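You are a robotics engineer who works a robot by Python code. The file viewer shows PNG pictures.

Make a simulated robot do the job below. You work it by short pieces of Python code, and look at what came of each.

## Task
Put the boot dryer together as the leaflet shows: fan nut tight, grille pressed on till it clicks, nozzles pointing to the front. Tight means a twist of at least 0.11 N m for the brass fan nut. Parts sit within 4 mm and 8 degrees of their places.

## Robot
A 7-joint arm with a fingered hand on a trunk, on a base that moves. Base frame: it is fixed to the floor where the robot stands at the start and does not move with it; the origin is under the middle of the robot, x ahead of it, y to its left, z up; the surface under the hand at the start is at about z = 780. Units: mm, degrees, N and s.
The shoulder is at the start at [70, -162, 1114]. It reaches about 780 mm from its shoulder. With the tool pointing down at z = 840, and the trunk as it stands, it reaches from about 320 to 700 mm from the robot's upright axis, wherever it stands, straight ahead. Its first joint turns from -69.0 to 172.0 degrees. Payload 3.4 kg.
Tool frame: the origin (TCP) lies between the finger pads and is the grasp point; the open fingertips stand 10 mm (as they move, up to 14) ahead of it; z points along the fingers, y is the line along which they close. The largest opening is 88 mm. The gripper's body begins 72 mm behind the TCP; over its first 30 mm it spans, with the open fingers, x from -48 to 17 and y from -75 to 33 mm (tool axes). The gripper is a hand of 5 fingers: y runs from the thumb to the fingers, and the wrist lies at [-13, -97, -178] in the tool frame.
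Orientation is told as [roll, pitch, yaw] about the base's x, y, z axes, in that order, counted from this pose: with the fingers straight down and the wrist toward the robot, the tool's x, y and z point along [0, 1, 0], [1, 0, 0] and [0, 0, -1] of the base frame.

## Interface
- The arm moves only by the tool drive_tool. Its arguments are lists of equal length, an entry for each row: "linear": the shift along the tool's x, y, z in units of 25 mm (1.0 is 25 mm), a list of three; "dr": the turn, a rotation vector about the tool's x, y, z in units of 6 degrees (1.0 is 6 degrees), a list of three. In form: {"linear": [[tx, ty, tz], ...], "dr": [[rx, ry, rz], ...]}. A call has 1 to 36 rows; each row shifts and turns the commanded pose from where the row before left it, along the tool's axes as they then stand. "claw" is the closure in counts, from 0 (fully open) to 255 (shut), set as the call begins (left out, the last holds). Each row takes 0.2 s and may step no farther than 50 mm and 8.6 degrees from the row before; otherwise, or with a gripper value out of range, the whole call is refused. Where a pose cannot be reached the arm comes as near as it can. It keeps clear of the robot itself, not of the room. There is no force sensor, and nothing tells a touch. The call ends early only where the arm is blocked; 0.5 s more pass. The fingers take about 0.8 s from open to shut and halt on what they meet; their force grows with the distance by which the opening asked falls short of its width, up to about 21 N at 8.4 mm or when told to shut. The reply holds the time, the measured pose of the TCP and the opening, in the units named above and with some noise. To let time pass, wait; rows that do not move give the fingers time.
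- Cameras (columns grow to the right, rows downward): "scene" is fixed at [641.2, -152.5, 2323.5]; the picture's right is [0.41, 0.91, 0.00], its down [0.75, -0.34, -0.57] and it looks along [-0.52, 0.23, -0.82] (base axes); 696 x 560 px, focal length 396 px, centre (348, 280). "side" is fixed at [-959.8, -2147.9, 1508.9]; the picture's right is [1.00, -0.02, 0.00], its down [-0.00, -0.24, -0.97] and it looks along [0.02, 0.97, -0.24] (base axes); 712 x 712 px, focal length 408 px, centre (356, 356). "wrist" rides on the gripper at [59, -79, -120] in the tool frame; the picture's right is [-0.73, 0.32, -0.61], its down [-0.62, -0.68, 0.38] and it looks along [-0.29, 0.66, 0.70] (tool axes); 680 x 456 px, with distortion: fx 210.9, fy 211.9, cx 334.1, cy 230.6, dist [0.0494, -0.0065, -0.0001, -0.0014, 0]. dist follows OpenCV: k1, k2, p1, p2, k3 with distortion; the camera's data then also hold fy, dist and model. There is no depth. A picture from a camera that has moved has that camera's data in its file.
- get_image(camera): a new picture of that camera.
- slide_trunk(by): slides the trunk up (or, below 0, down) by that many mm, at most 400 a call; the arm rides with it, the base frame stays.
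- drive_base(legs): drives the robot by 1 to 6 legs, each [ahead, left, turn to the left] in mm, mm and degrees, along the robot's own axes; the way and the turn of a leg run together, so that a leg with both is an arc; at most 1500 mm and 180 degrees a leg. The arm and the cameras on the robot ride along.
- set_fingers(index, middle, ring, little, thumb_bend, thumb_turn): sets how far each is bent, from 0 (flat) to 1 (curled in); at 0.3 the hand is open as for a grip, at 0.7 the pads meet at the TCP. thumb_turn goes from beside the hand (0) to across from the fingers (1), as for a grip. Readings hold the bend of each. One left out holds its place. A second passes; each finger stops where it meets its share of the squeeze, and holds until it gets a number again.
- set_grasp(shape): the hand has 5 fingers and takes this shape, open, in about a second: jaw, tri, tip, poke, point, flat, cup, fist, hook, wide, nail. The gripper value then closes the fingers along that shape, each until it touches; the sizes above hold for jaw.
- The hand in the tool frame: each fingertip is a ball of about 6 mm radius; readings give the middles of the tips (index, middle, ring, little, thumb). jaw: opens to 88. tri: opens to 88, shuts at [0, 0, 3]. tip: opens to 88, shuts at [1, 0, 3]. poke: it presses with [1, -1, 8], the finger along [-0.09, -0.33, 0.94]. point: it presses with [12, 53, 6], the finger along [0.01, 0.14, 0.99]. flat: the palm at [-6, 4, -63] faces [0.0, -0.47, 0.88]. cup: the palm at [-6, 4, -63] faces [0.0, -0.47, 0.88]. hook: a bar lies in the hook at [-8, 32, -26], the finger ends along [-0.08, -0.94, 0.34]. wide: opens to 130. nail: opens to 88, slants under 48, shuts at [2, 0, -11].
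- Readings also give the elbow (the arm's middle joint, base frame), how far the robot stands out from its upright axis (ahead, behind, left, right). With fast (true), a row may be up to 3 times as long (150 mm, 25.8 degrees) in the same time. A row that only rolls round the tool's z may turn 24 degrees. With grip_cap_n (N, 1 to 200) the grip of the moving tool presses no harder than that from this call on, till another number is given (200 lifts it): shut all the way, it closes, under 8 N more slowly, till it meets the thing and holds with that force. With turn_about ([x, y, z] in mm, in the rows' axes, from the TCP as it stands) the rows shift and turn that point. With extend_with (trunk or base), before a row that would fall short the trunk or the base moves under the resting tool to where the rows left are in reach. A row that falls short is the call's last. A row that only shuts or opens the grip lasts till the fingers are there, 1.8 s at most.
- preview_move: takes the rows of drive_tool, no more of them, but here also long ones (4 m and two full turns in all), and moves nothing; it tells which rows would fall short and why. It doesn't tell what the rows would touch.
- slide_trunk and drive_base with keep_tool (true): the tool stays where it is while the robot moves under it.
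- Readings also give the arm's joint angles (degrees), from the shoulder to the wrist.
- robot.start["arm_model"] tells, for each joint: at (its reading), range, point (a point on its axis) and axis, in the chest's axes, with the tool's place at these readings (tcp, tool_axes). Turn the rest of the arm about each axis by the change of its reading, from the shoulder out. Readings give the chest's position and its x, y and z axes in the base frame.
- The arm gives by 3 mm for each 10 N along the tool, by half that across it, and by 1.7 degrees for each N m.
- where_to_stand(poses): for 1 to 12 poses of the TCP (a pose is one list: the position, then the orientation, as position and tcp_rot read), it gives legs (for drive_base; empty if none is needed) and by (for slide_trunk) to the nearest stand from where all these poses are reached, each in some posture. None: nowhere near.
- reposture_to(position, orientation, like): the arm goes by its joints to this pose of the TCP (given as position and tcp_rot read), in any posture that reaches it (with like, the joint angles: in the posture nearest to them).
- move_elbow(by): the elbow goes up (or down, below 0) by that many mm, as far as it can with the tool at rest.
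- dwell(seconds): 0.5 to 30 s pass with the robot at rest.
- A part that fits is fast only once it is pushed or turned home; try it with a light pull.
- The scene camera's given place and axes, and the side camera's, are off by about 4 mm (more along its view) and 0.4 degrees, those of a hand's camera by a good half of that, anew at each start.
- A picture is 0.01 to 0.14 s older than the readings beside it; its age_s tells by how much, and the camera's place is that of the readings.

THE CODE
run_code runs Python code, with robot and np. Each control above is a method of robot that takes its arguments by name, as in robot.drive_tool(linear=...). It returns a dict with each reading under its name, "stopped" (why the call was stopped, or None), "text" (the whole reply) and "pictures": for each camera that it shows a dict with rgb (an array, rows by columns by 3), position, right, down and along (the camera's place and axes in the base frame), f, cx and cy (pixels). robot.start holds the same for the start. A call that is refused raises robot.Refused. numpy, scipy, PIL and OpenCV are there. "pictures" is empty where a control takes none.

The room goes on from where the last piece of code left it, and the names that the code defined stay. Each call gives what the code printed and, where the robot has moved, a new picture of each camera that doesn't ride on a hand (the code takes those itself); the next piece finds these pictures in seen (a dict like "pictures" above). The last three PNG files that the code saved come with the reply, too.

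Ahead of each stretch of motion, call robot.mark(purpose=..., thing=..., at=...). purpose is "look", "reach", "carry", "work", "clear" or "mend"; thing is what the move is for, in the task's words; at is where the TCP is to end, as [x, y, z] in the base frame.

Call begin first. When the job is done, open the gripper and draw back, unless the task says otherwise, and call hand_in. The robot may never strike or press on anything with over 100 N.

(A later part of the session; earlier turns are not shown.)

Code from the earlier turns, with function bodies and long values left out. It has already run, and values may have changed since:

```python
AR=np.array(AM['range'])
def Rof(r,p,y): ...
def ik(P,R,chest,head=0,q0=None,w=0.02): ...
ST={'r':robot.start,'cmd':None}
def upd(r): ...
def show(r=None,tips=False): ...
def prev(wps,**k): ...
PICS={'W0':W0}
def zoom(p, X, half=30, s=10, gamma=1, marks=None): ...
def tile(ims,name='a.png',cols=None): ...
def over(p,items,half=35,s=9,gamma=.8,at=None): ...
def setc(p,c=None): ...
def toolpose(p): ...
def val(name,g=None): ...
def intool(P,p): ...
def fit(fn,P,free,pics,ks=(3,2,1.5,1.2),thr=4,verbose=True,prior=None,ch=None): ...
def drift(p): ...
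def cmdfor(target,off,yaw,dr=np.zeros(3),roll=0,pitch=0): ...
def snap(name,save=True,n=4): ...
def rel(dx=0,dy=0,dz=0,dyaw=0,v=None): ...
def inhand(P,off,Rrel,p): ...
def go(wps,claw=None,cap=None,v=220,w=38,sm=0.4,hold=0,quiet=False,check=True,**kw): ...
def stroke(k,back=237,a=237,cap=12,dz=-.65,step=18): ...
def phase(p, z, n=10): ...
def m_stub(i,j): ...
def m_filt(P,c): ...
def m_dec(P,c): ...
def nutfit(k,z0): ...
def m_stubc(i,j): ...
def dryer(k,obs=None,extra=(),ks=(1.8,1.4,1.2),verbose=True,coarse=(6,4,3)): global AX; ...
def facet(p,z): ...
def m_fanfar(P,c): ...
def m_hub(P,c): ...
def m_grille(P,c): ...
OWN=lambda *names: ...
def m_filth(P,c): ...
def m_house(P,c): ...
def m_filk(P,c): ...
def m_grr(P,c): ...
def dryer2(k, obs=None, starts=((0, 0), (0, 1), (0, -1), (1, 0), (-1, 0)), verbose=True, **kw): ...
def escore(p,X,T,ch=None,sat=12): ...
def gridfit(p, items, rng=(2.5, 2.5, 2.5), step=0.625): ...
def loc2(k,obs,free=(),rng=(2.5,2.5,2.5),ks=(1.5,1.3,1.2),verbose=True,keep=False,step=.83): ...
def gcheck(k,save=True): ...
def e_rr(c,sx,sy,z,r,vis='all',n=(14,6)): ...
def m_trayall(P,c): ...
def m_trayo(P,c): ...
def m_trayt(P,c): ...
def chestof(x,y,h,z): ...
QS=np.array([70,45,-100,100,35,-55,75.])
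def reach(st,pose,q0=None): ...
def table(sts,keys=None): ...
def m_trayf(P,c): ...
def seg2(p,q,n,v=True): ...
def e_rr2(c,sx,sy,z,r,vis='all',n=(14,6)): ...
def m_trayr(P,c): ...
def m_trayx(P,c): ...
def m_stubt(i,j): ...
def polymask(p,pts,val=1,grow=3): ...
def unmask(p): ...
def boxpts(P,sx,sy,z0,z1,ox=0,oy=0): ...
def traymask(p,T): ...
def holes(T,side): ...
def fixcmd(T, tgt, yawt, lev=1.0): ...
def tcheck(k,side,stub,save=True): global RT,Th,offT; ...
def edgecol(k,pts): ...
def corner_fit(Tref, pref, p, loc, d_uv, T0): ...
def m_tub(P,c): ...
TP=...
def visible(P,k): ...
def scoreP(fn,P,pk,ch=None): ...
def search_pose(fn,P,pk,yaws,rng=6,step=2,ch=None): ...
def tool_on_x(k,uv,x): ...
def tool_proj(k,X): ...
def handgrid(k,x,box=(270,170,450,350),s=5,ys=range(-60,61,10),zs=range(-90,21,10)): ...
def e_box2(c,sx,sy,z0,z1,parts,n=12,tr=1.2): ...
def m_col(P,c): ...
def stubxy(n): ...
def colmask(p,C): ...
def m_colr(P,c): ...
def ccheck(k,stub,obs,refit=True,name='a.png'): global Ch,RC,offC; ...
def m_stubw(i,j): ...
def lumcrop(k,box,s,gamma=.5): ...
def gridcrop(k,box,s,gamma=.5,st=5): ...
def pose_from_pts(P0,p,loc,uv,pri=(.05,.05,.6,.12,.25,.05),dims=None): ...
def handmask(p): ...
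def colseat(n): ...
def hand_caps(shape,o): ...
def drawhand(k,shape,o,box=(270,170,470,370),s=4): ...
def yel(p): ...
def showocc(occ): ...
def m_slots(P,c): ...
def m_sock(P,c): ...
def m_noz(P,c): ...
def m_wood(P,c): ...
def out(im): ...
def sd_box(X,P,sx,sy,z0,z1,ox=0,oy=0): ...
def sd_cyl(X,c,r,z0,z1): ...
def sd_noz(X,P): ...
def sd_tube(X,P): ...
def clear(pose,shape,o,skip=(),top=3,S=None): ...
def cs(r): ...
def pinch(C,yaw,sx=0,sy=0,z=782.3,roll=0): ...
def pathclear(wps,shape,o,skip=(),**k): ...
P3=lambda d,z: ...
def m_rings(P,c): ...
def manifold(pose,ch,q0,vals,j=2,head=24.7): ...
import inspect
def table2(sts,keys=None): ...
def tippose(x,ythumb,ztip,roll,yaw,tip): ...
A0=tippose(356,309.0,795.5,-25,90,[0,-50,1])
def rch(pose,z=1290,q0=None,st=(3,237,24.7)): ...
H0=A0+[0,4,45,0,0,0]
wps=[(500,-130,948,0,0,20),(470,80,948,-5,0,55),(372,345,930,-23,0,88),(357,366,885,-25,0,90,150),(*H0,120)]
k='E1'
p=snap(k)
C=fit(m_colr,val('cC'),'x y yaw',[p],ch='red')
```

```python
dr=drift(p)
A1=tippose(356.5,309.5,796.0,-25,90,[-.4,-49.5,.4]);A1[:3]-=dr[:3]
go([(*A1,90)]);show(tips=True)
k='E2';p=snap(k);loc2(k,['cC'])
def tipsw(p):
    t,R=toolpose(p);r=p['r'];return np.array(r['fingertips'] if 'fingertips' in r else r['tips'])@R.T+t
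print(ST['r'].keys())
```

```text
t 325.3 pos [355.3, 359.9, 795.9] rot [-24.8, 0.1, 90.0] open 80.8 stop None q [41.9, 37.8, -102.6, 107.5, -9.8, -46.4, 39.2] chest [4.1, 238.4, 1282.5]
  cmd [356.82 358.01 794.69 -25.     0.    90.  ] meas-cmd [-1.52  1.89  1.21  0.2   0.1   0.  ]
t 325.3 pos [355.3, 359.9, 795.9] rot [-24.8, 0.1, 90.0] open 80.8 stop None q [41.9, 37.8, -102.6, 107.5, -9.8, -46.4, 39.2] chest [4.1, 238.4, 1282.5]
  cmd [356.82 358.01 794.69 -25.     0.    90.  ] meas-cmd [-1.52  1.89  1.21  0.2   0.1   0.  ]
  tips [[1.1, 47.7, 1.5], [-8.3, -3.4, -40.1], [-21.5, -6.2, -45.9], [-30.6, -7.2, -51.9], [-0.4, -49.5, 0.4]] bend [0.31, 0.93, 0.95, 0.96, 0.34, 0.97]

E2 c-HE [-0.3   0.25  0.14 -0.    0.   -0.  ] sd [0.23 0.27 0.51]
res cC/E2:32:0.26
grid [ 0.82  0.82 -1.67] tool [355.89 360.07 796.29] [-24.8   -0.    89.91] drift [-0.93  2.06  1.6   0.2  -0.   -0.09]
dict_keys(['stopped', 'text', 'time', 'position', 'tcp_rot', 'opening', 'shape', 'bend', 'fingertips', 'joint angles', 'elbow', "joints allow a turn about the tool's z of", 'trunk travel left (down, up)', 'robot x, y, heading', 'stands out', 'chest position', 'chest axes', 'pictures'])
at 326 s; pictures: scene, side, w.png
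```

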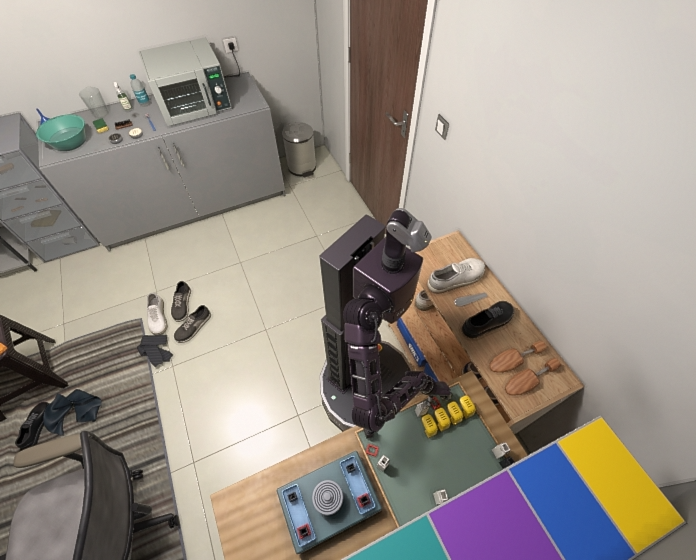

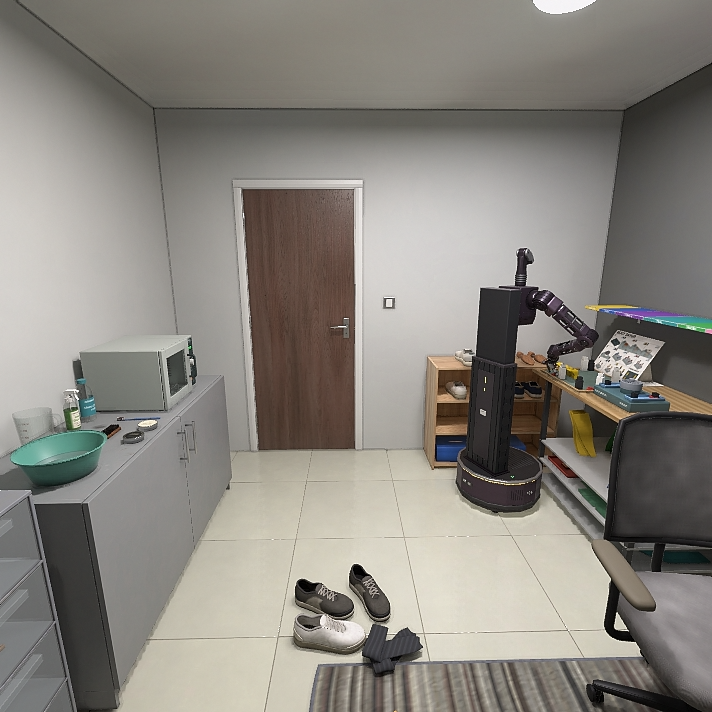

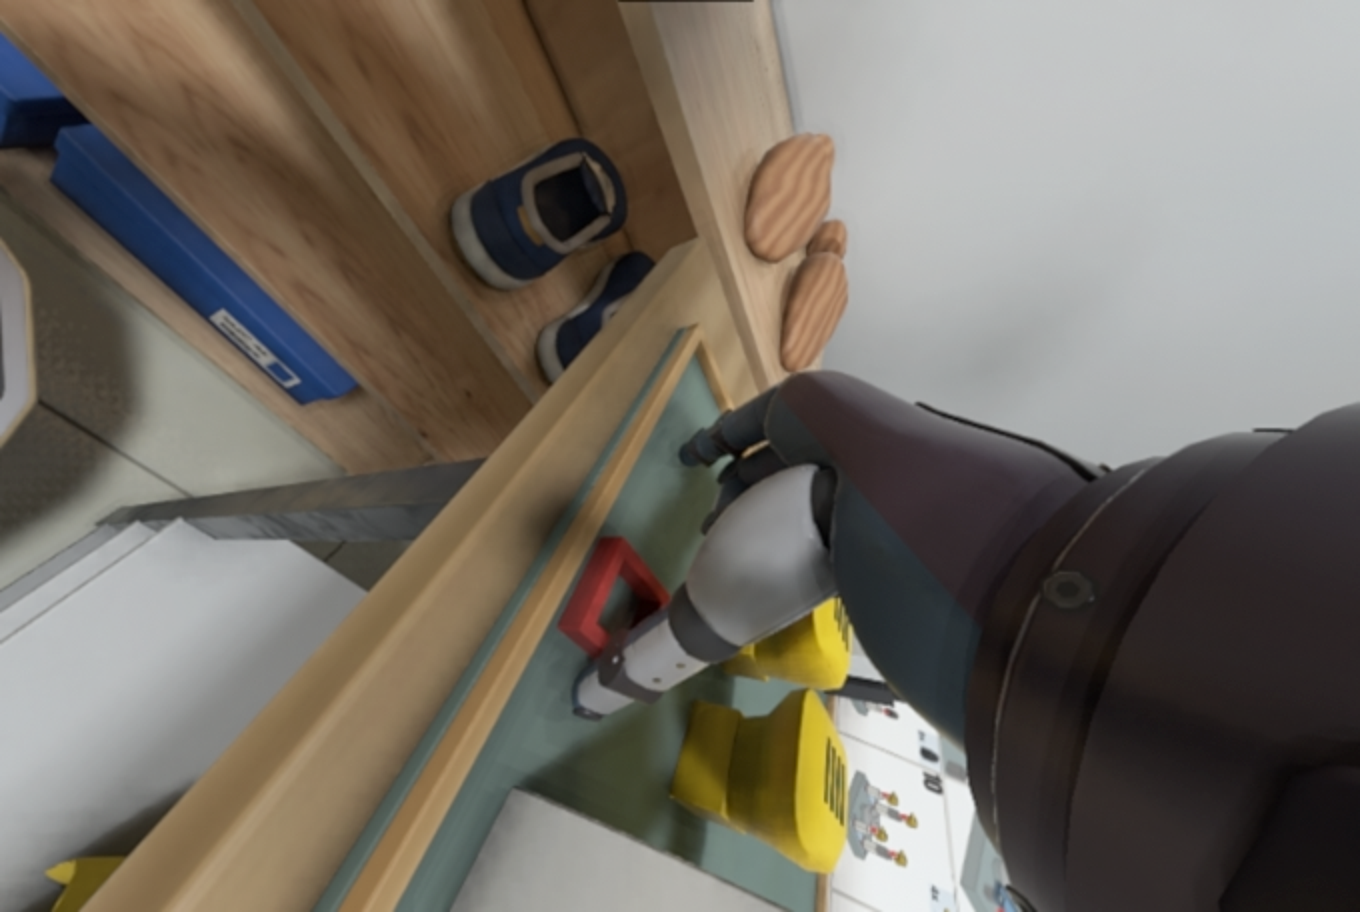

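```python
robot.mark(purpose='work',thing='red collar',at=[360,358,785])
def alongz(d,v=60,dx=0,dy=0):
    c=ST['cmd'].copy();c[:3]+=Rof(*c[3:])@[0,0,d]+[dx,dy,0];return (*c,v)
go([alongz(3.0)],claw=50,cap=5,quiet=True);show(tips=True)
k='E3';p=snap(k,False);C=search_pose(m_colr,{**val('cC'),'y':340},[p],[88,90,92,94],6,1,'red') if False else None
print(tipsw(p)[[0,4]]+(drift(PICS['E2'])-drift(p))[:3]*0)
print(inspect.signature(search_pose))
tile([zoom(PICS[kk],[320,300],70,6,.8,[]) for kk in('E2','E3')],'a.png')
```

```text
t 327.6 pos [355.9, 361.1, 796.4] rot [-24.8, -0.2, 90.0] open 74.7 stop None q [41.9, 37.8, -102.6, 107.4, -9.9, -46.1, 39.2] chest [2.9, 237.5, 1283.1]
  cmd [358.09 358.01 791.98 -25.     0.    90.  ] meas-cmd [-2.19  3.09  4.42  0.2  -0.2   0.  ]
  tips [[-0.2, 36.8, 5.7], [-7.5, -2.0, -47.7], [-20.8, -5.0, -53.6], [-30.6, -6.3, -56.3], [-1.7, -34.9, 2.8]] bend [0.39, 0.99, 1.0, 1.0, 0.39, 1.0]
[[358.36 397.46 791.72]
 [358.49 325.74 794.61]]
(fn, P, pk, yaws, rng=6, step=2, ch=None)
at 328 s; pictures: scene, side, a.png
```

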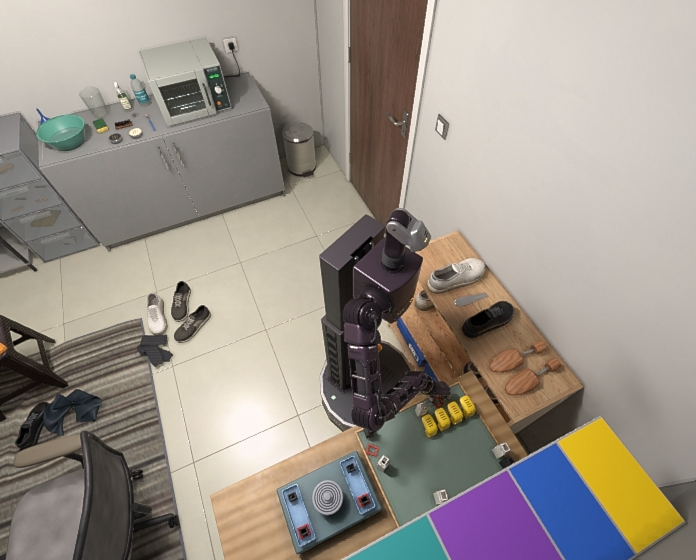

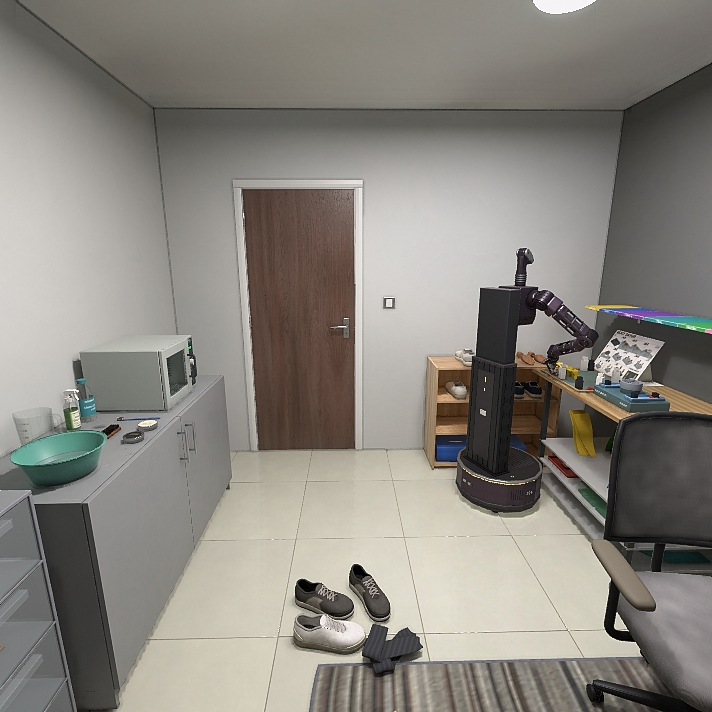

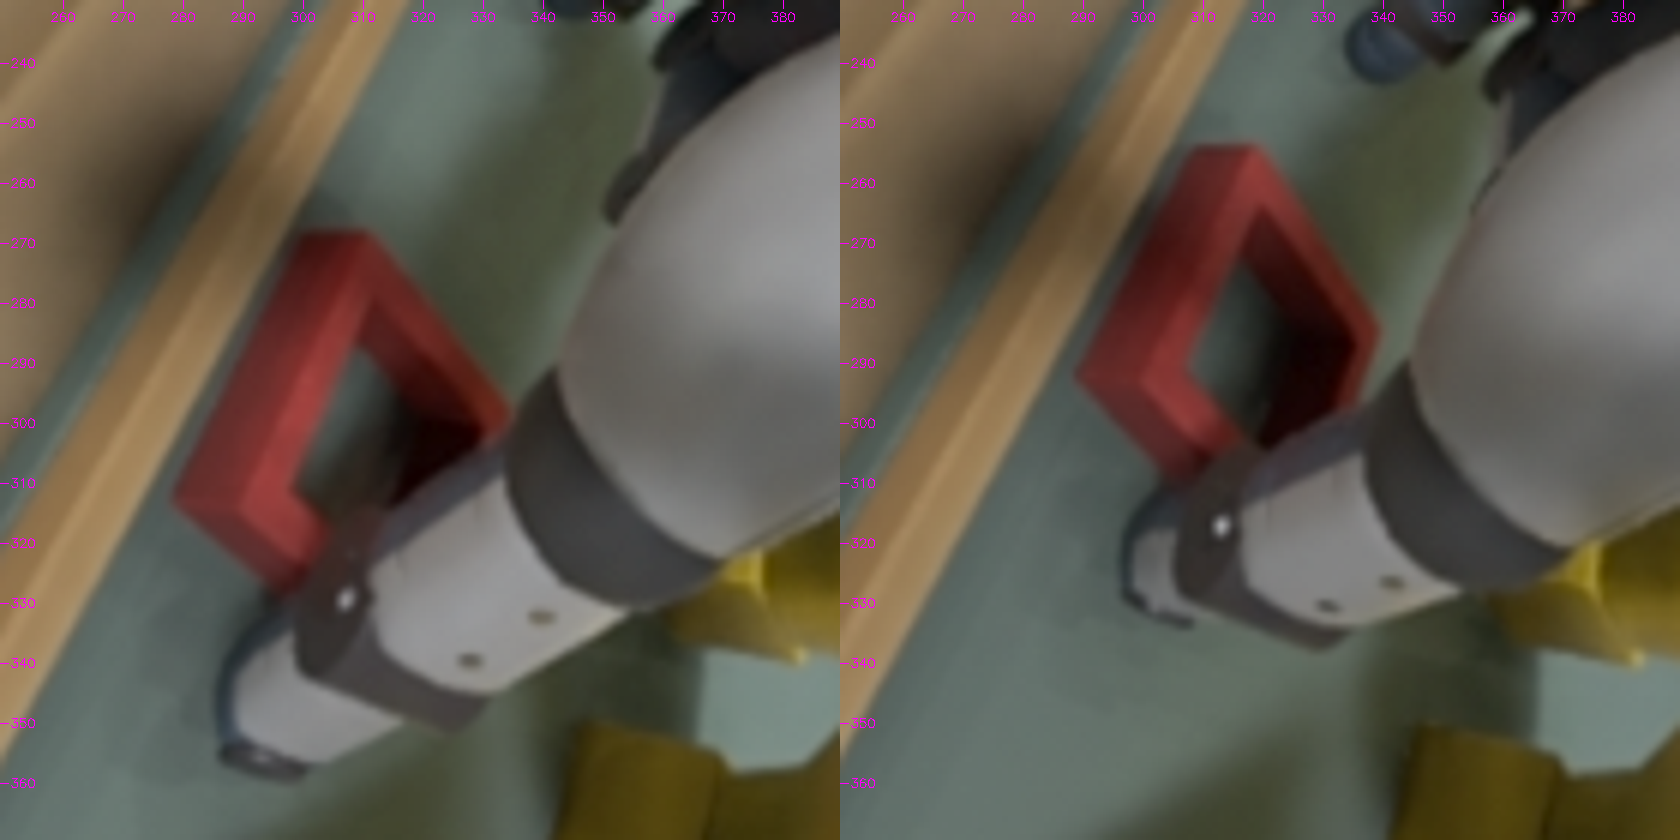

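```python
for kk,pp in PICS.items():
    r=pp.get('r')
    if r and r.get('shape') in('nail','tip'): print(kk,r['shape'],r['opening'],r['fingertips'][0],r['fingertips'][4],r['bend'])
setc(p,PICS['E2']['c'].copy())
C=search_pose(m_colr,{**val('cC'),'y':346},['E3'],[86,88,90,92,94,96],6,1,'red');print(C)
C=fit(m_colr,C,'x y yaw',[p],ch='red');print(toolpose(p)[0],tipsw(p)[[0,4]])
tile([over(p,[(m_colr,C)],50,8)],'a.png')
```

```text
W8 tip 29.1 [-0.1, 20.6, 2.4] [0.2, -21.2, 2.6] [0.56, 0.93, 0.95, 0.97, 0.58, 1.0]
W9 tip 29.1 [-0.1, 20.6, 2.4] [0.2, -21.2, 2.6] [0.56, 0.93, 0.95, 0.97, 0.58, 1.0]
W10 tip 11.1 [0.1, 16.1, 4.0] [0.1, -12.6, 3.1] [0.6, 0.93, 0.95, 0.97, 0.66, 1.0]
W11 tip 3.3 [-0.3, 13.6, 3.9] [-0.7, -10.4, 3.9] [0.61, 1.0, 1.0, 1.0, 0.69, 1.0]
W12 tip 3.0 [0.8, 12.0, 4.0] [1.0, -10.4, 4.0] [0.62, 1.0, 1.0, 1.0, 0.69, 1.0]
W13 tip 2.3 [0.3, 12.0, 3.6] [1.0, -10.4, 4.0] [0.62, 1.0, 1.0, 1.0, 0.7, 1.0]
W14 tip 27.6 [0.1, 19.0, 3.0] [1.0, -18.9, 2.2] [0.58, 0.93, 0.95, 0.96, 0.57, 1.0]
W15 tip 36.7 [0.4, 24.3, 2.5] [-0.1, -25.2, 2.6] [0.53, 0.93, 0.95, 0.96, 0.53, 1.0]
W16 tip 28.7 [0.1, 19.2, 4.3] [0.2, -22.0, 2.2] [0.56, 0.93, 0.95, 0.96, 0.56, 1.0]
W17 tip 15.0 [0.2, 12.4, 4.1] [-0.1, -16.1, 2.1] [0.63, 0.99, 1.0, 1.0, 0.61, 1.0]
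W18 tip 13.6 [0.7, 12.6, 3.2] [1.5, -17.2, 2.3] [0.63, 0.98, 0.99, 1.0, 0.6, 1.0]
W19 tip 13.2 [0.7, 12.6, 3.2] [-0.1, -16.9, 2.1] [0.63, 0.97, 0.99, 1.0, 0.61, 1.0]
W20 tip 11.4 [-0.7, 11.4, 4.3] [-0.1, -16.9, 2.1] [0.62, 0.97, 0.99, 1.0, 0.61, 1.0]
W21 nail 34.1 [1.3, 23.2, -11.1] [0.5, -22.4, -12.4] [0.64, 0.93, 0.95, 0.96, 0.44, 1.0]
F1 tip 21.6 [1.3, 11.6, 2.2] [0.4, -14.9, 1.6] [0.65, 0.93, 0.96, 0.97, 0.6, 1.0]
F2 tip 28.4 [0.8, 19.3, 3.2] [-0.4, -21.0, 2.1] [0.56, 0.93, 0.95, 0.96, 0.57, 1.0]
F3 tip 5.2 [0.9, 8.9, 4.1] [0.2, -13.2, 3.1] [0.65, 0.97, 0.99, 1.0, 0.65, 1.0]
F4 tip 5.1 [0.9, 9.0, 4.3] [0.2, -13.2, 3.1] [0.65, 0.98, 1.0, 1.0, 0.65, 1.0]
F5 tip 0.0 [1.7, 2.0, 3.5] [0.0, -5.9, 3.1] [0.7, 0.98, 1.0, 1.0, 0.7, 1.0]
C1 nail 42.1 [0.6, 26.6, -10.9] [0.4, -27.1, -12.0] [0.59, 0.93, 0.95, 0.96, 0.38, 1.0]
C2 nail 42.3 [0.6, 26.6, -10.9] [0.4, -27.1, -12.0] [0.59, 0.93, 0.95, 0.96, 0.38, 1.0]
C3 nail 25.7 [2.2, 18.1, -10.5] [0.8, -20.9, -11.1] [0.7, 0.99, 1.0, 1.0, 0.5, 1.0]
C4 nail 25.9 [2.2, 18.1, -10.5] [0.8, -20.9, -11.1] [0.7, 1.0, 1.0, 1.0, 0.5, 1.0]
C5 nail 25.9 [2.4, 19.3, -9.6] [0.8, -20.9, -11.1] [0.7, 1.0, 1.0, 1.0, 0.5, 1.0]
C6 nail 39.7 [1.1, 25.7, -9.9] [0.8, -26.4, -10.8] [0.59, 0.93, 0.95, 0.96, 0.39, 1.0]
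D1 nail 55.9 [-0.4, 33.7, -6.5] [-0.9, -34.6, -6.9] [0.49, 0.93, 0.95, 0.96, 0.38, 1.0]
D2 nail 55.9 [-0.4, 33.7, -6.5] [-0.9, -34.6, -6.9] [0.48, 0.93, 0.95, 0.96, 0.38, 1.0]
D3 nail 26.9 [1.7, 19.2, -10.5] [1.3, -20.9, -12.0] [0.7, 0.97, 0.98, 1.0, 0.5, 1.0]
D4 nail 26.2 [2.2, 19.3, -9.6] [2.5, -21.0, -11.0] [0.7, 1.0, 1.0, 1.0, 0.5, 1.0]
D5 nail 26.2 [2.2, 19.3, -9.6] [2.5, -21.0, -11.0] [0.7, 1.0, 1.0, 1.0, 0.5, 1.0]
D6 nail 26.2 [2.2, 19.3, -9.6] [2.5, -21.0, -11.0] [0.7, 1.0, 1.0, 1.0, 0.5, 1.0]
D7 nail 26.2 [2.2, 19.3, -9.6] [2.5, -21.0, -11.0] [0.7, 1.0, 1.0, 1.0, 0.5, 1.0]
D8 nail 26.2 [2.2, 19.3, -9.6] [2.5, -21.0, -11.0] [0.7, 1.0, 1.0, 1.0, 0.5, 1.0]
D9 nail 26.2 [2.2, 19.3, -9.6] [2.5, -21.0, -11.0] [0.7, 1.0, 1.0, 1.0, 0.5, 1.0]
D10 nail 39.8 [1.0, 25.6, -9.3] [0.7, -27.7, -11.0] [0.6, 0.93, 0.96, 0.97, 0.39, 1.0]
E1 nail 80.8 [1.1, 47.7, 1.5] [-0.4, -49.5, 0.4] [0.31, 0.93, 0.95, 0.96, 0.34, 0.97]
E2 nail 80.8 [1.1, 47.7, 1.5] [-0.4, -49.5, 0.4] [0.31, 0.93, 0.95, 0.96, 0.34, 0.97]
E3 nail 74.7 [-0.2, 36.8, 5.7] [-1.7, -34.9, 2.8] [0.39, 0.99, 1.0, 1.0, 0.39, 1.0]
Traceback (most recent call last):
  File "code174", line 5, in <module>
    C=search_pose(m_colr,{**val('cC'),'y':346},['E3'],[86,88,90,92,94,96],6,1,'red');print(C)
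  File "code112", line 19, in search_pose
    Q={**P,'x':P['x']+dx,'y':P['y']+dy,'yaw':yw};s=scoreP(fn,Q,pk,ch)
                                                   ~~~~~~^^^^^^^^^^^^
  File "code112", line 11, in scoreP
    X,T,v=place(fn,P,p);s+=escore(p,X[v],T[v],ch)
          ~~~~~^^^^^^^^
  File "code10", line 34, in place
    o=fn(P,R.T@(p['position']-t))
                ~^^^^^^^^^^^^
TypeError: string indices must be integers, not 'str'
at 328 s; pictures: none, as the robot has not moved
```

```python
C=search_pose(m_colr,{**val('cC'),'y':346},[p],[86,88,90,92,94,96],6,1,'red');print(C)
C=fit(m_colr,C,'x y yaw',[p],ch='red');print(toolpose(p)[0],tipsw(p)[[0,4]])
for dy in(0,2,4):
  for sx in (0,1.5):
    a=pinch({'x':C['x'],'y':C['y']+dy},C['yaw'],sx,0,782.3,-25);print(dy,a.round(1),cs(clear(a,'nail',42)))
tile([over(p,[(m_colr,C)],50,8)],'a.png')
```

```text
[(244, 92), (244, 90), (236, 88), (233, 94), (226, 86)]
{'x': np.float64(357.99981288435407), 'y': np.float64(347.0), 'z': 787.52, 'yaw': 92, 'sx': np.float64(30.888801992837628), 'sy': np.float64(37.402043571159254), 'h': np.float64(8.49417846232464), 'ix': np.float64(21.78459983960143), 'iy': np.float64(27.356451132236938)}
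x=357.78(0.08) y=347.00(0.08) yaw=90.63(0.35) | n 65 res 0.19
[356.11 360.88 796.62] [[358.69 397.71 791.72]
 [358.83 325.99 794.61]]
0 [362.4 347.1 783.3 -25.    0.   90.6] N3 5.0 @(-38, 20, -39) | W1 7.7 @(0, -46, -16) | wood 12.0 @(3, 44, -26)
0 [360.9 347.  783.3 -25.    0.   90.6] N3 6.4 @(-38, 20, -39) | W1 7.6 @(0, -46, -16) | wood 10.8 @(3, 42, -22)
2 [362.4 349.1 783.3 -25.    0.   90.6] N3 4.7 @(-38, 20, -39) | W1 9.7 @(0, -46, -16) | wood 12.0 @(3, 44, -26)
2 [360.9 349.  783.3 -25.    0.   90.6] N3 6.1 @(-38, 20, -39) | W1 9.6 @(0, -46, -16) | wood 10.8 @(3, 42, -22)
4 [362.4 351.1 783.3 -25.    0.   90.6] N3 4.6 @(-38, 20, -39) | W1 11.7 @(0, -46, -16) | wood 12.0 @(3, 44, -26)
4 [360.9 351.  783.3 -25.    0.   90.6] N3 6.0 @(-38, 20, -39) | wood 10.8 @(3, 42, -22) | W1 11.6 @(0, -46, -16)
at 328 s; pictures: a.png
```

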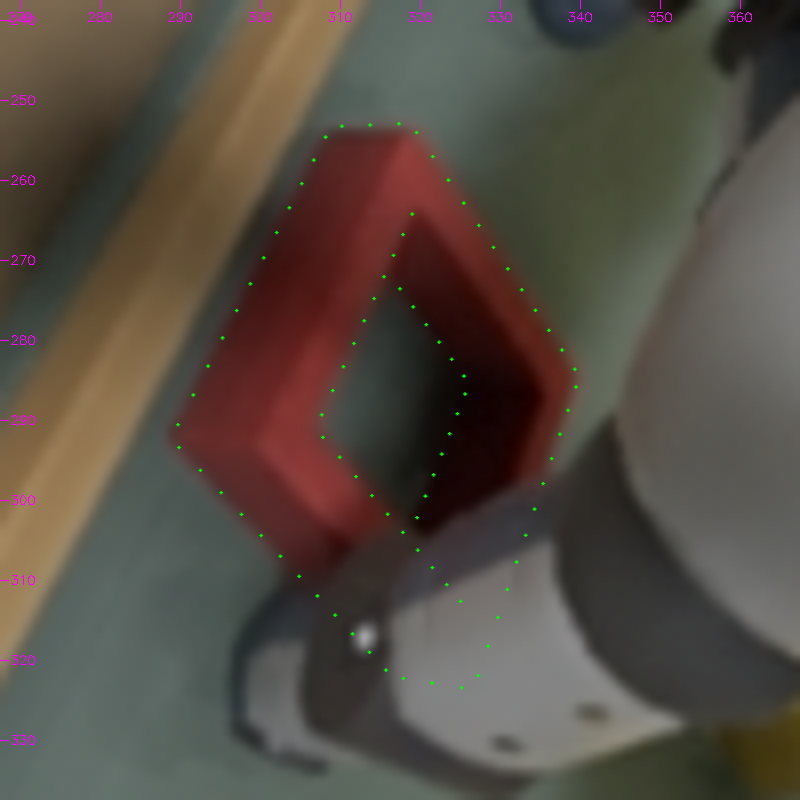

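```python
robot.mark(purpose='reach',thing='red collar',at=[361,349,783])
dr=drift(PICS['E2'])
a=pinch({'x':C['x'],'y':C['y']+2.0},90.5,1.2,0,782.2,-25);a[:3]-=dr[:3]
c=ST['cmd']
go([(c[0]+.5,a[1]+.5,c[2]-.5,-25,0,90.3,50),(*a,50)],claw=136,cap=5,sm=.2,quiet=True);show(tips=True)
Cm=dict(C)
k='E4';p=snap(k,False);setc(p,PICS['E2']['c'].copy())
C=fit(m_colr,Cm,'x y yaw',[p],ch='red');print(toolpose(p)[0],drift(p),tipsw(p)[[0,4]])
tile([over(p,[(m_colr,C)],50,8),zoom(p,[350,320],130,3.07,.8,[])],'a.png')
```

```text
time: 328.8
position: [353.8, 353.6, 793.3]
tcp_rot: [-25.1, -0.1, 90.5]
opening: 74.9
shape: nail
bend: [0.38, 0.99, 1.0, 1.0, 0.41, 1.0]
fingertips: [[-1.7, 38.7, 4.6], [-6.9, -2.1, -48.3], [-21.5, -5.4, -53.6], [-30.8, -4.8, -58.3], [-4.9, -30.9, 2.9]]
joint angles: [42.6, 38.8, -104.2, 107.2, -11.2, -44.9, 40.7]
elbow: [361.0, 37.7, 1090.5]
joints allow a turn about the tool's z of: [120.0, -60.0]
trunk travel left (down, up): [-769.0, 171.0]
robot x, y, heading: [1.5, 241.3, 24.7]
stands out: [398.0, 261.0, 261.0, 401.0]
chest position: [-0.8, 238.4, 1283.9]
chest axes: [[0.9075, 0.4201, 0.0032], [-0.4201, 0.9075, 0.0002], [-0.0028, -0.0015, 1.0]]
cmd [361.41 349.49 782.08 -24.94   0.16  90.4 ] meas [353.8 353.6 793.3 -25.1  -0.1  90.5]
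Traceback (most recent call last):
  File "code176", line 5, in <module>
    go([(c[0]+.5,a[1]+.5,c[2]-.5,-25,0,90.3,50),(*a,50)],claw=136,cap=5,sm=.2,quiet=True);show(tips=True)
    ~~^^^^^^^^^^^^^^^^^^^^^^^^^^^^^^^^^^^^^^^^^^^^^^^^^^^^^^^^^^^^^^^^^^^^^^^^^^^^^^^^^^^
  File "code38", line 18, in go
    print(r['text']);resync();raise RuntimeError('move ended short')
                              ^^^^^^^^^^^^^^^^^^^^^^^^^^^^^^^^^^^^^^
RuntimeError: move ended short
at 329 s; pictures: scene, side
```

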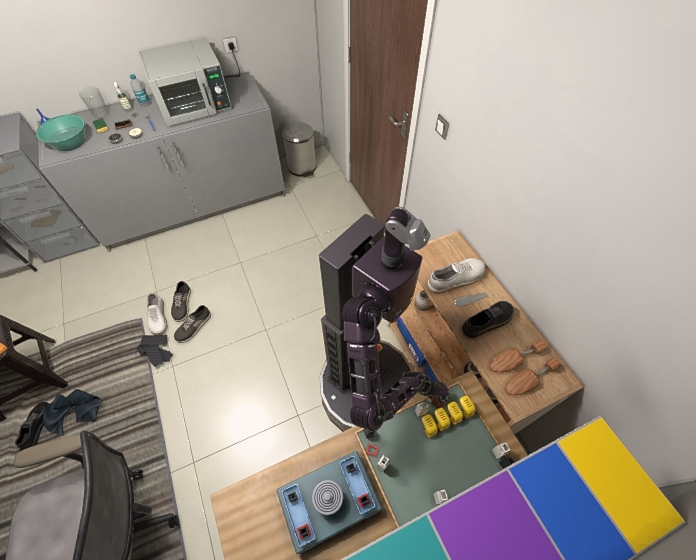

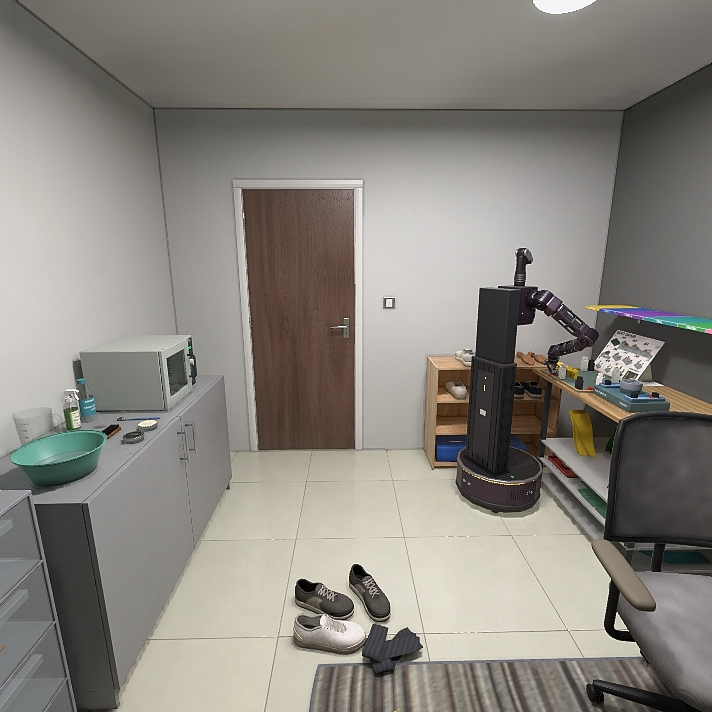

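```python
robot.mark(purpose='mend',thing='red collar',at=[356,351,800])
print(ST['cmd'])
go([(357.0,348.0,799.5,-25,0,90.5,80)],claw=136,cap=5,hold=3,quiet=True);show(tips=True)
k='E4';p=snap(k,False);setc(p,PICS['E2']['c'].copy())
C=search_pose(m_colr,Cm if 'Cm' in globals() else C,[p],[86,88,90,92,94,96],4,1,'red')
C=fit(m_colr,C,'x y yaw',[p],ch='red');print(toolpose(p)[0],drift(p),tipsw(p)[[0,4]])
tile([over(p,[(m_colr,C)],50,8),zoom(p,[350,320],130,3.07,.8,[])],'a.png')
```

```text
[361.41 349.49 782.08 -24.94   0.16  90.4 ]
t 330.6 pos [356.1, 347.6, 799.3] rot [-25.0, -0.1, 90.5] open 41.2 stop None q [42.7, 40.3, -104.0, 109.7, -11.0, -45.9, 40.0] chest [3.9, 239.0, 1283.9]
  cmd [357.  348.  799.5 -25.    0.   90.5] meas-cmd [-0.9 -0.4 -0.2  0.  -0.1  0. ]
  tips [[-0.1, 25.9, -10.2], [-6.7, -4.0, -38.1], [-20.6, -7.1, -47.2], [-31.1, -8.0, -51.6], [-0.4, -27.6, -10.2]] bend [0.59, 0.93, 0.95, 0.97, 0.38, 1.0]
[(283, 90), (280, 92), (279, 88), (276, 94), (270, 86)]
x=357.13(0.06) y=345.98(0.06) yaw=90.67(0.31) | n 74 res 0.15
[356.39 347.65 799.86] [-0.61 -0.35  0.36 -0.03 -0.09 -0.01] [[351.95 373.5  809.18]
 [352.68 320.01 809.22]]
Traceback (most recent call last):
  File "code177", line 7, in <module>
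    tile([over(p,[(m_colr,C)],50,8),zoom(p,[350,320],130,3.07,.8,[])],'a.png')
                                    ~~~~^^^^^^^^^^^^^^^^^^^^^^^^^^^^
  File "code8", line 6, in zoom
    im=np.array(crop(p,(u-half,v-half,u+half,v+half),s,gamma=gamma))
                ~~~~^^^^^^^^^^^^^^^^^^^^^^^^^^^^^^^^^^^^^^^^^^^^^^^
  File "code2", line 41, in crop
    im=Image.fromarray(im).crop(box); im=im.resize((im.width*s,im.height*s),Image.BICUBIC)
                                         ~~~~~~~~~^^^^^^^^^^^^^^^^^^^^^^^^^^^^^^^^^^^^^^^^
TypeError: 'float' object cannot be interpreted as an integer
at 331 s; pictures: scene, side
```

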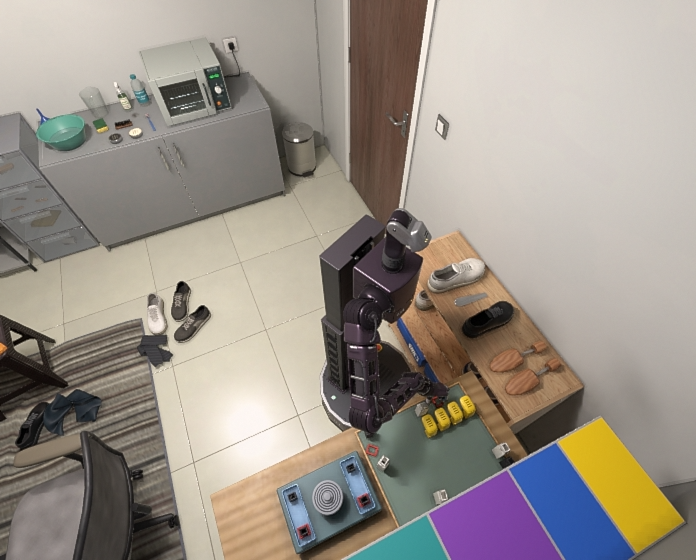

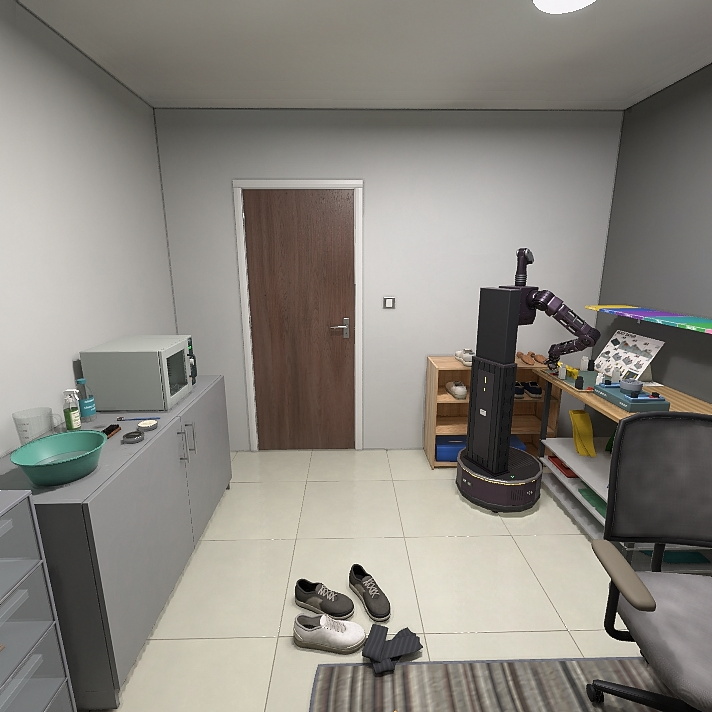

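```python
robot.mark(purpose='reach',thing='red collar',at=[360,348,783])
dr=drift(p);dr[2]=.9
a=pinch({'x':C['x'],'y':C['y']+1.5},90.6,1.0,0,782.5,-25);a[:3]-=dr[:3];print(a)
Cm=dict(C)
go([(*a,50)],quiet=True);show(tips=True)
k='E5';p=snap(k,False);setc(p,PICS['E2']['c'].copy())
C=fit(m_colr,Cm,'x y yaw',[p],ch='red');print(toolpose(p)[0],drift(p),tipsw(p)[[0,4]])
tile([over(p,[(m_colr,C)],50,8),zoom(p,[350,320],133,3,.8,[])],'a.png')
```

```text
[361.38 347.87 782.63 -25.     0.    90.6 ]
t 331.8 pos [361.1, 348.0, 783.8] rot [-25.0, -0.2, 90.6] open 41.3 stop None q [41.3, 39.2, -103.3, 105.4, -12.5, -43.0, 40.9] chest [3.9, 239.0, 1283.9]
  cmd [361.38 347.87 782.63 -25.     0.    90.6 ] meas-cmd [-0.28  0.13  1.17  0.   -0.2   0.  ]
  tips [[1.0, 26.3, -10.8], [-6.7, -4.0, -38.1], [-20.6, -7.1, -47.2], [-30.5, -7.2, -51.7], [0.5, -26.5, -11.2]] bend [0.59, 0.93, 0.95, 0.96, 0.38, 1.0]
x=357.22(0.13) y=346.47(0.18) yaw=90.38(0.77) | n 50 res 0.26
[361.27 348.53 784.34] [-0.12  0.66  1.71  0.   -0.22 -0.08] [[355.56 374.74 793.81]
 [356.32 321.94 794.18]]
at 332 s; pictures: scene, side, a.png
```

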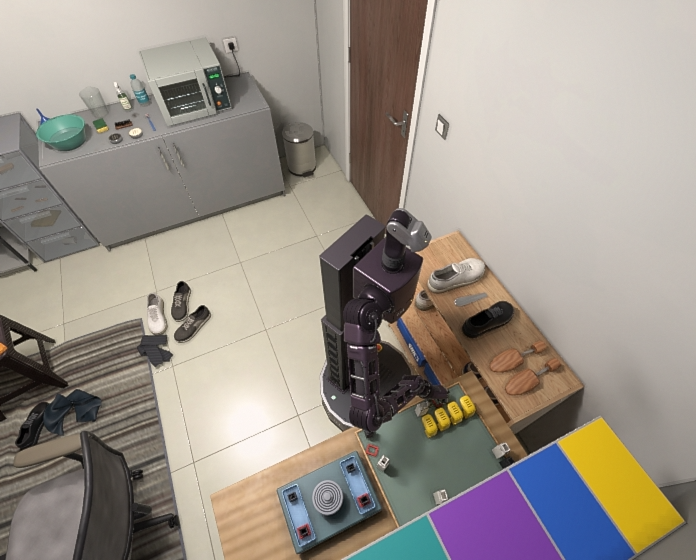

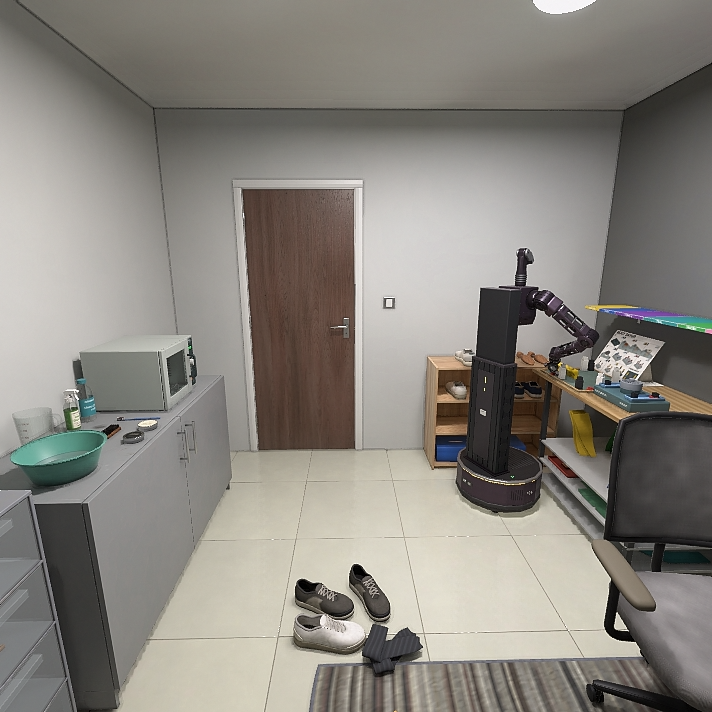

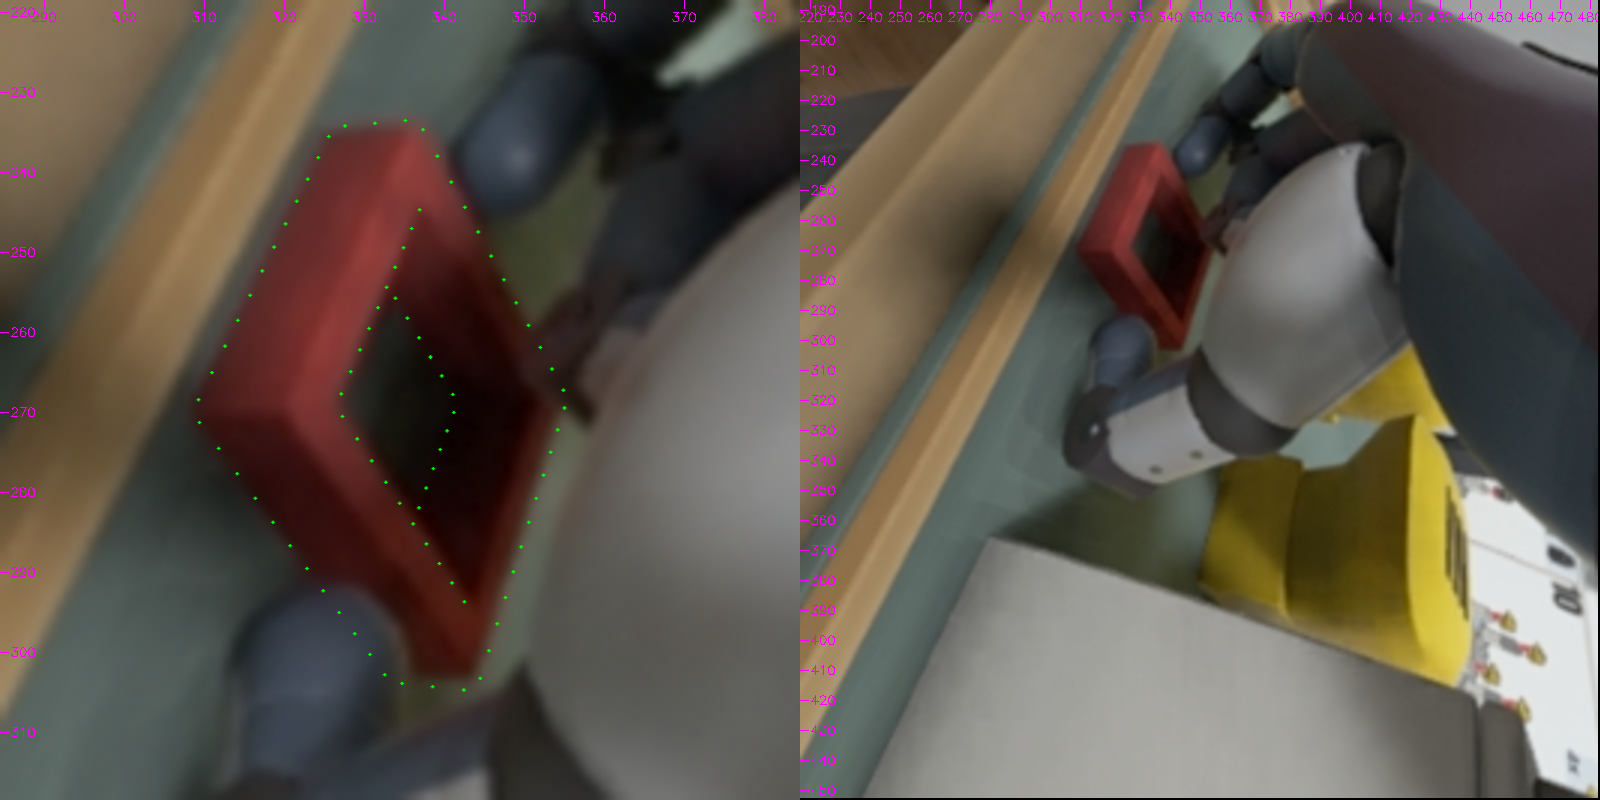

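```python
go([rel(0,0,-.7)],claw=255,cap=5,hold=4,quiet=True);show(tips=True)
k='E6';p=snap(k,False);setc(p,PICS['E2']['c'].copy())
C=fit(m_colr,{**C,'y':C['y']+1.5},'x y yaw',[p],ch='red');print(toolpose(p)[0],drift(p),tipsw(p)[[0,4]])
tile([over(p,[(m_colr,C)],45,10),zoom(p,[335,270],45,10,.6,[])],'a.png')
```

```text
t 333.9 pos [360.9, 348.1, 783.8] rot [-25.0, -0.3, 90.4] open 26.6 stop None q [41.2, 39.2, -103.3, 105.4, -12.7, -42.8, 41.0] chest [3.5, 239.0, 1283.9]
  cmd [361.38 347.87 781.93 -25.     0.    90.6 ] meas-cmd [-0.48  0.23  1.87  0.   -0.3  -0.2 ]
  tips [[2.0, 19.1, -11.2], [-7.5, -2.9, -47.5], [-21.0, -4.9, -53.1], [-30.0, -6.2, -56.7], [0.8, -21.6, -10.8]] bend [0.7, 0.99, 1.0, 1.0, 0.5, 1.0]
x=356.81(0.12) y=346.93(0.22) yaw=90.47(0.73) | n 44 res 0.25
[361.02 348.64 784.36] [-0.36  0.77  2.43  0.01 -0.32 -0.19] [[354.34 367.64 793.77]
 [355.89 326.95 793.69]]
at 334 s; pictures: scene, side, a.png
```

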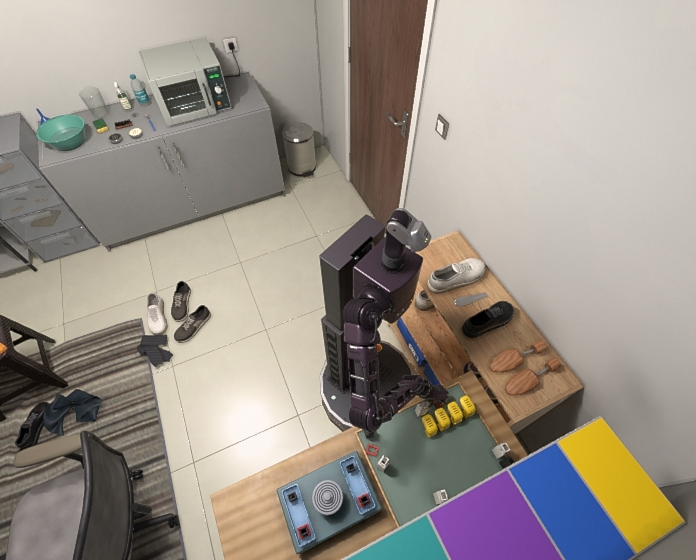

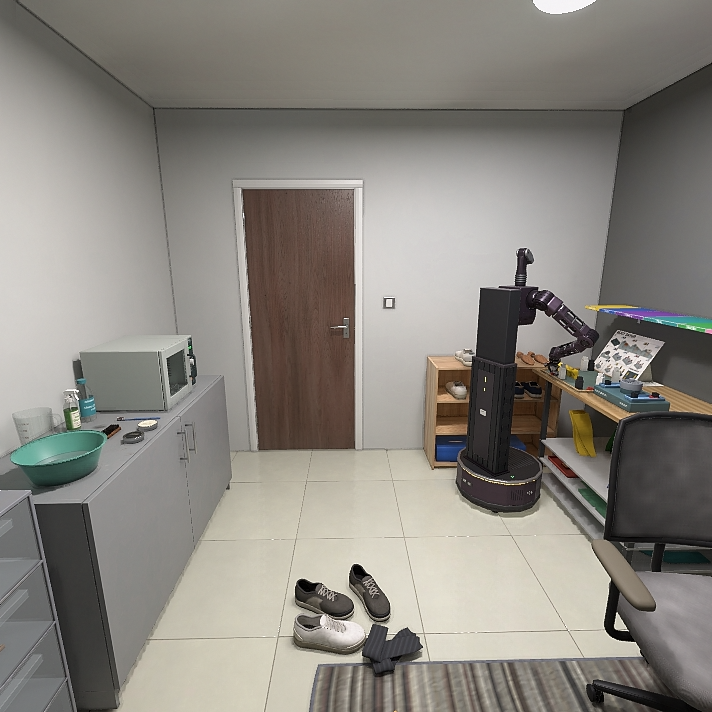

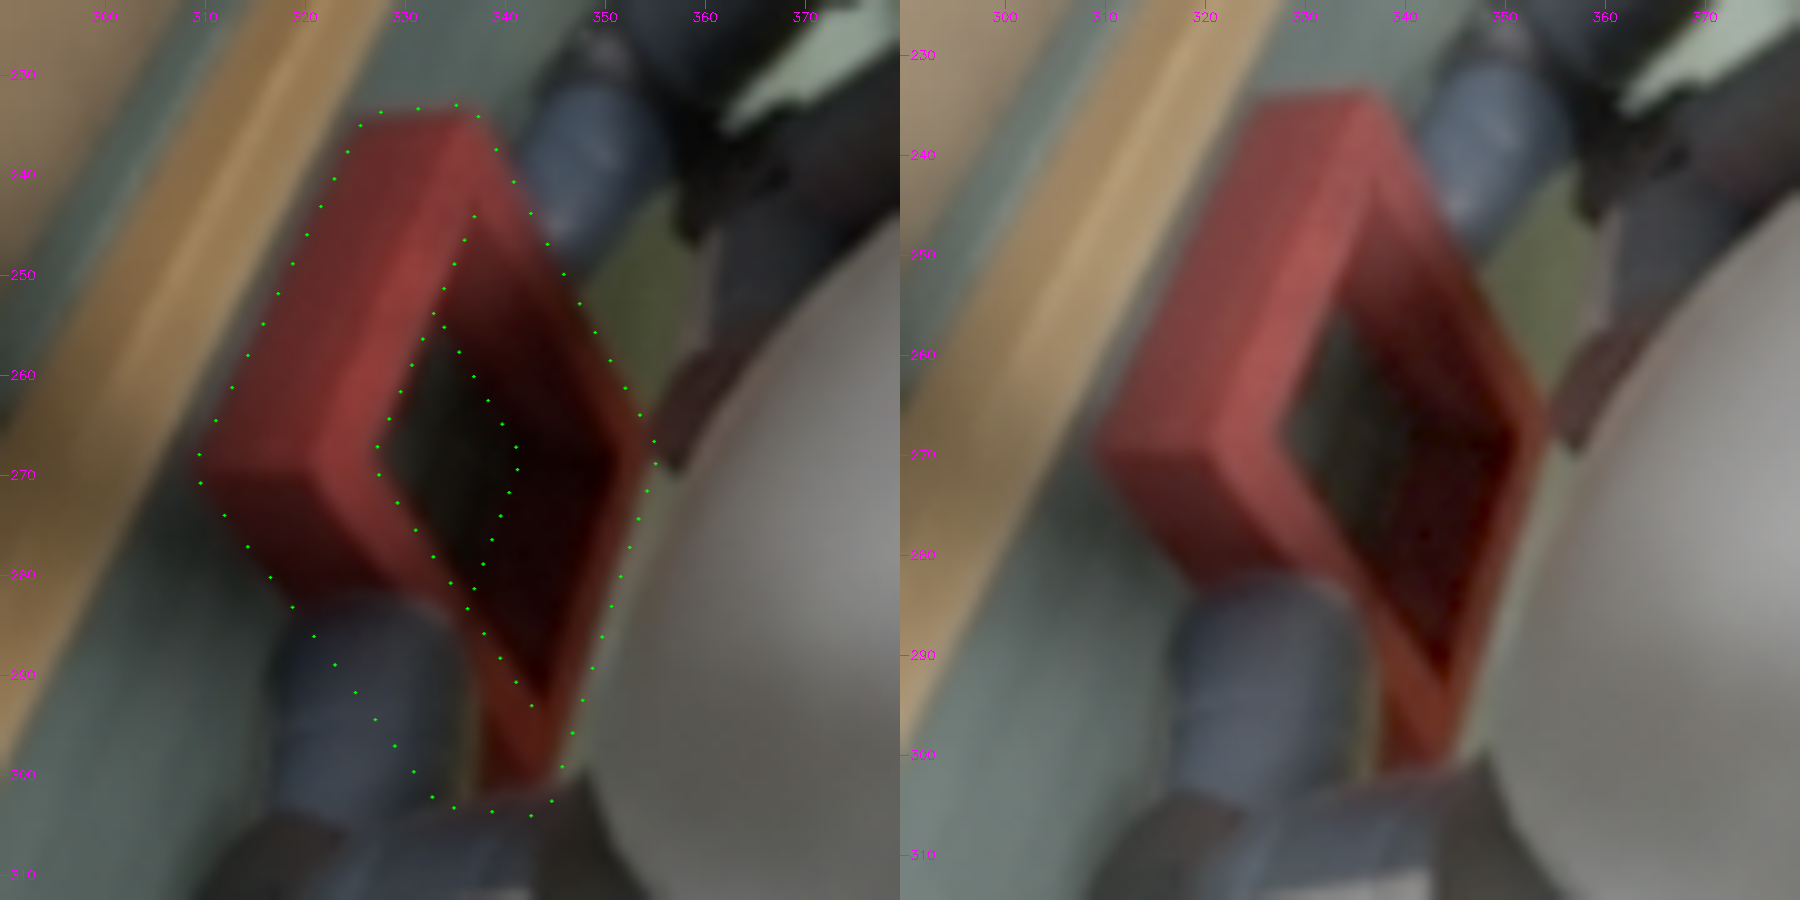

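```python
Ch=dict(C);offC,RC=intool(C,p);print(offC)
robot.mark(purpose='carry',thing='red collar',at=[440,-270,866])
tgt=np.array([*stubxy('FR'),868.8+4])
hv=cmdfor(tgt,offC,-0.1,np.array([-1.5,1.5,2.0]),roll=-25);print(hv)
c=ST['cmd']
wps=[rel(0,0,18,0,42),(c[0]-1,c[1]+6,880,-25,0,90,160),(385,335,918,-25,0,86),(490,130,930,-25,0,55),(478,-90,942,-25,0,20),(445,-245,925,-25,0,2),(*(hv+[0,0,18,0,0,0]),140),(*hv,60)]
print(prev(wps));pathclear(wps,'nail',30)
go(wps[:1],quiet=True);show(tips=True)
k='E7';p=snap(k,False);setc(p,PICS['E2']['c'].copy());C=inhand(Ch,offC,RC,p)
tile([over(p,[(m_colr,C)],45,10),zoom(p,[335,270],45,10,.6,[])],'a.png')
```

```text
[ 2.49 -1.66 -4.66]
[ 443.39 -275.47  867.63  -25.      0.     -0.1 ]
25 rows: every row is in reach
fingertips at the last pose, as now bent (base frame): [[462.0, -269.0, 877.0], [440.0, -262.0, 914.0], [438.0, -272.0, 925.0], [436.0, -279.0, 932.0], [422.0, -270.0, 878.0]]
every row is in reach
fingertips at the last pose, as now bent (base frame): [[462.0, -269.0, 877.0], [440.0, -262.0, 914.0], [438.0, -272.0, 925.0], [436.0, -279.0, 932.0], [422.0, -270.0, 878.0]]
  N3 3.7 hand@[-38.  20. -36.] pose [361. 348. 795. -25.   0.  91.]
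  stubs 5.7 hand@[  0. -21. -12.] pose [ 443. -275.  868.  -25.    0.   -0.]
  W1 15.7 hand@[  0. -39. -27.] pose [361. 349. 819. -25.   0.  90.]
  grille 24.6 hand@[  1.  21. -11.] pose [ 458. -186.  931.  -25.    0.    9.]
t 335.4 pos [361.5, 347.6, 800.7] rot [-25.0, -0.2, 90.4] open 26.6 stop None q [42.8, 40.4, -103.4, 109.2, -10.2, -45.1, 39.3] chest [3.9, 238.9, 1283.9]
  cmd [361.38 347.87 799.93 -25.     0.    90.6 ] meas-cmd [ 0.12 -0.27  0.77  0.   -0.2  -0.2 ]
  tips [[1.2, 19.4, -9.5], [-7.4, -2.7, -44.8], [-20.8, -4.6, -52.2], [-30.7, -5.9, -57.3], [0.8, -21.6, -10.8]] bend [0.69, 0.98, 0.99, 1.0, 0.5, 1.0]
at 335 s; pictures: scene, side, a.png
```

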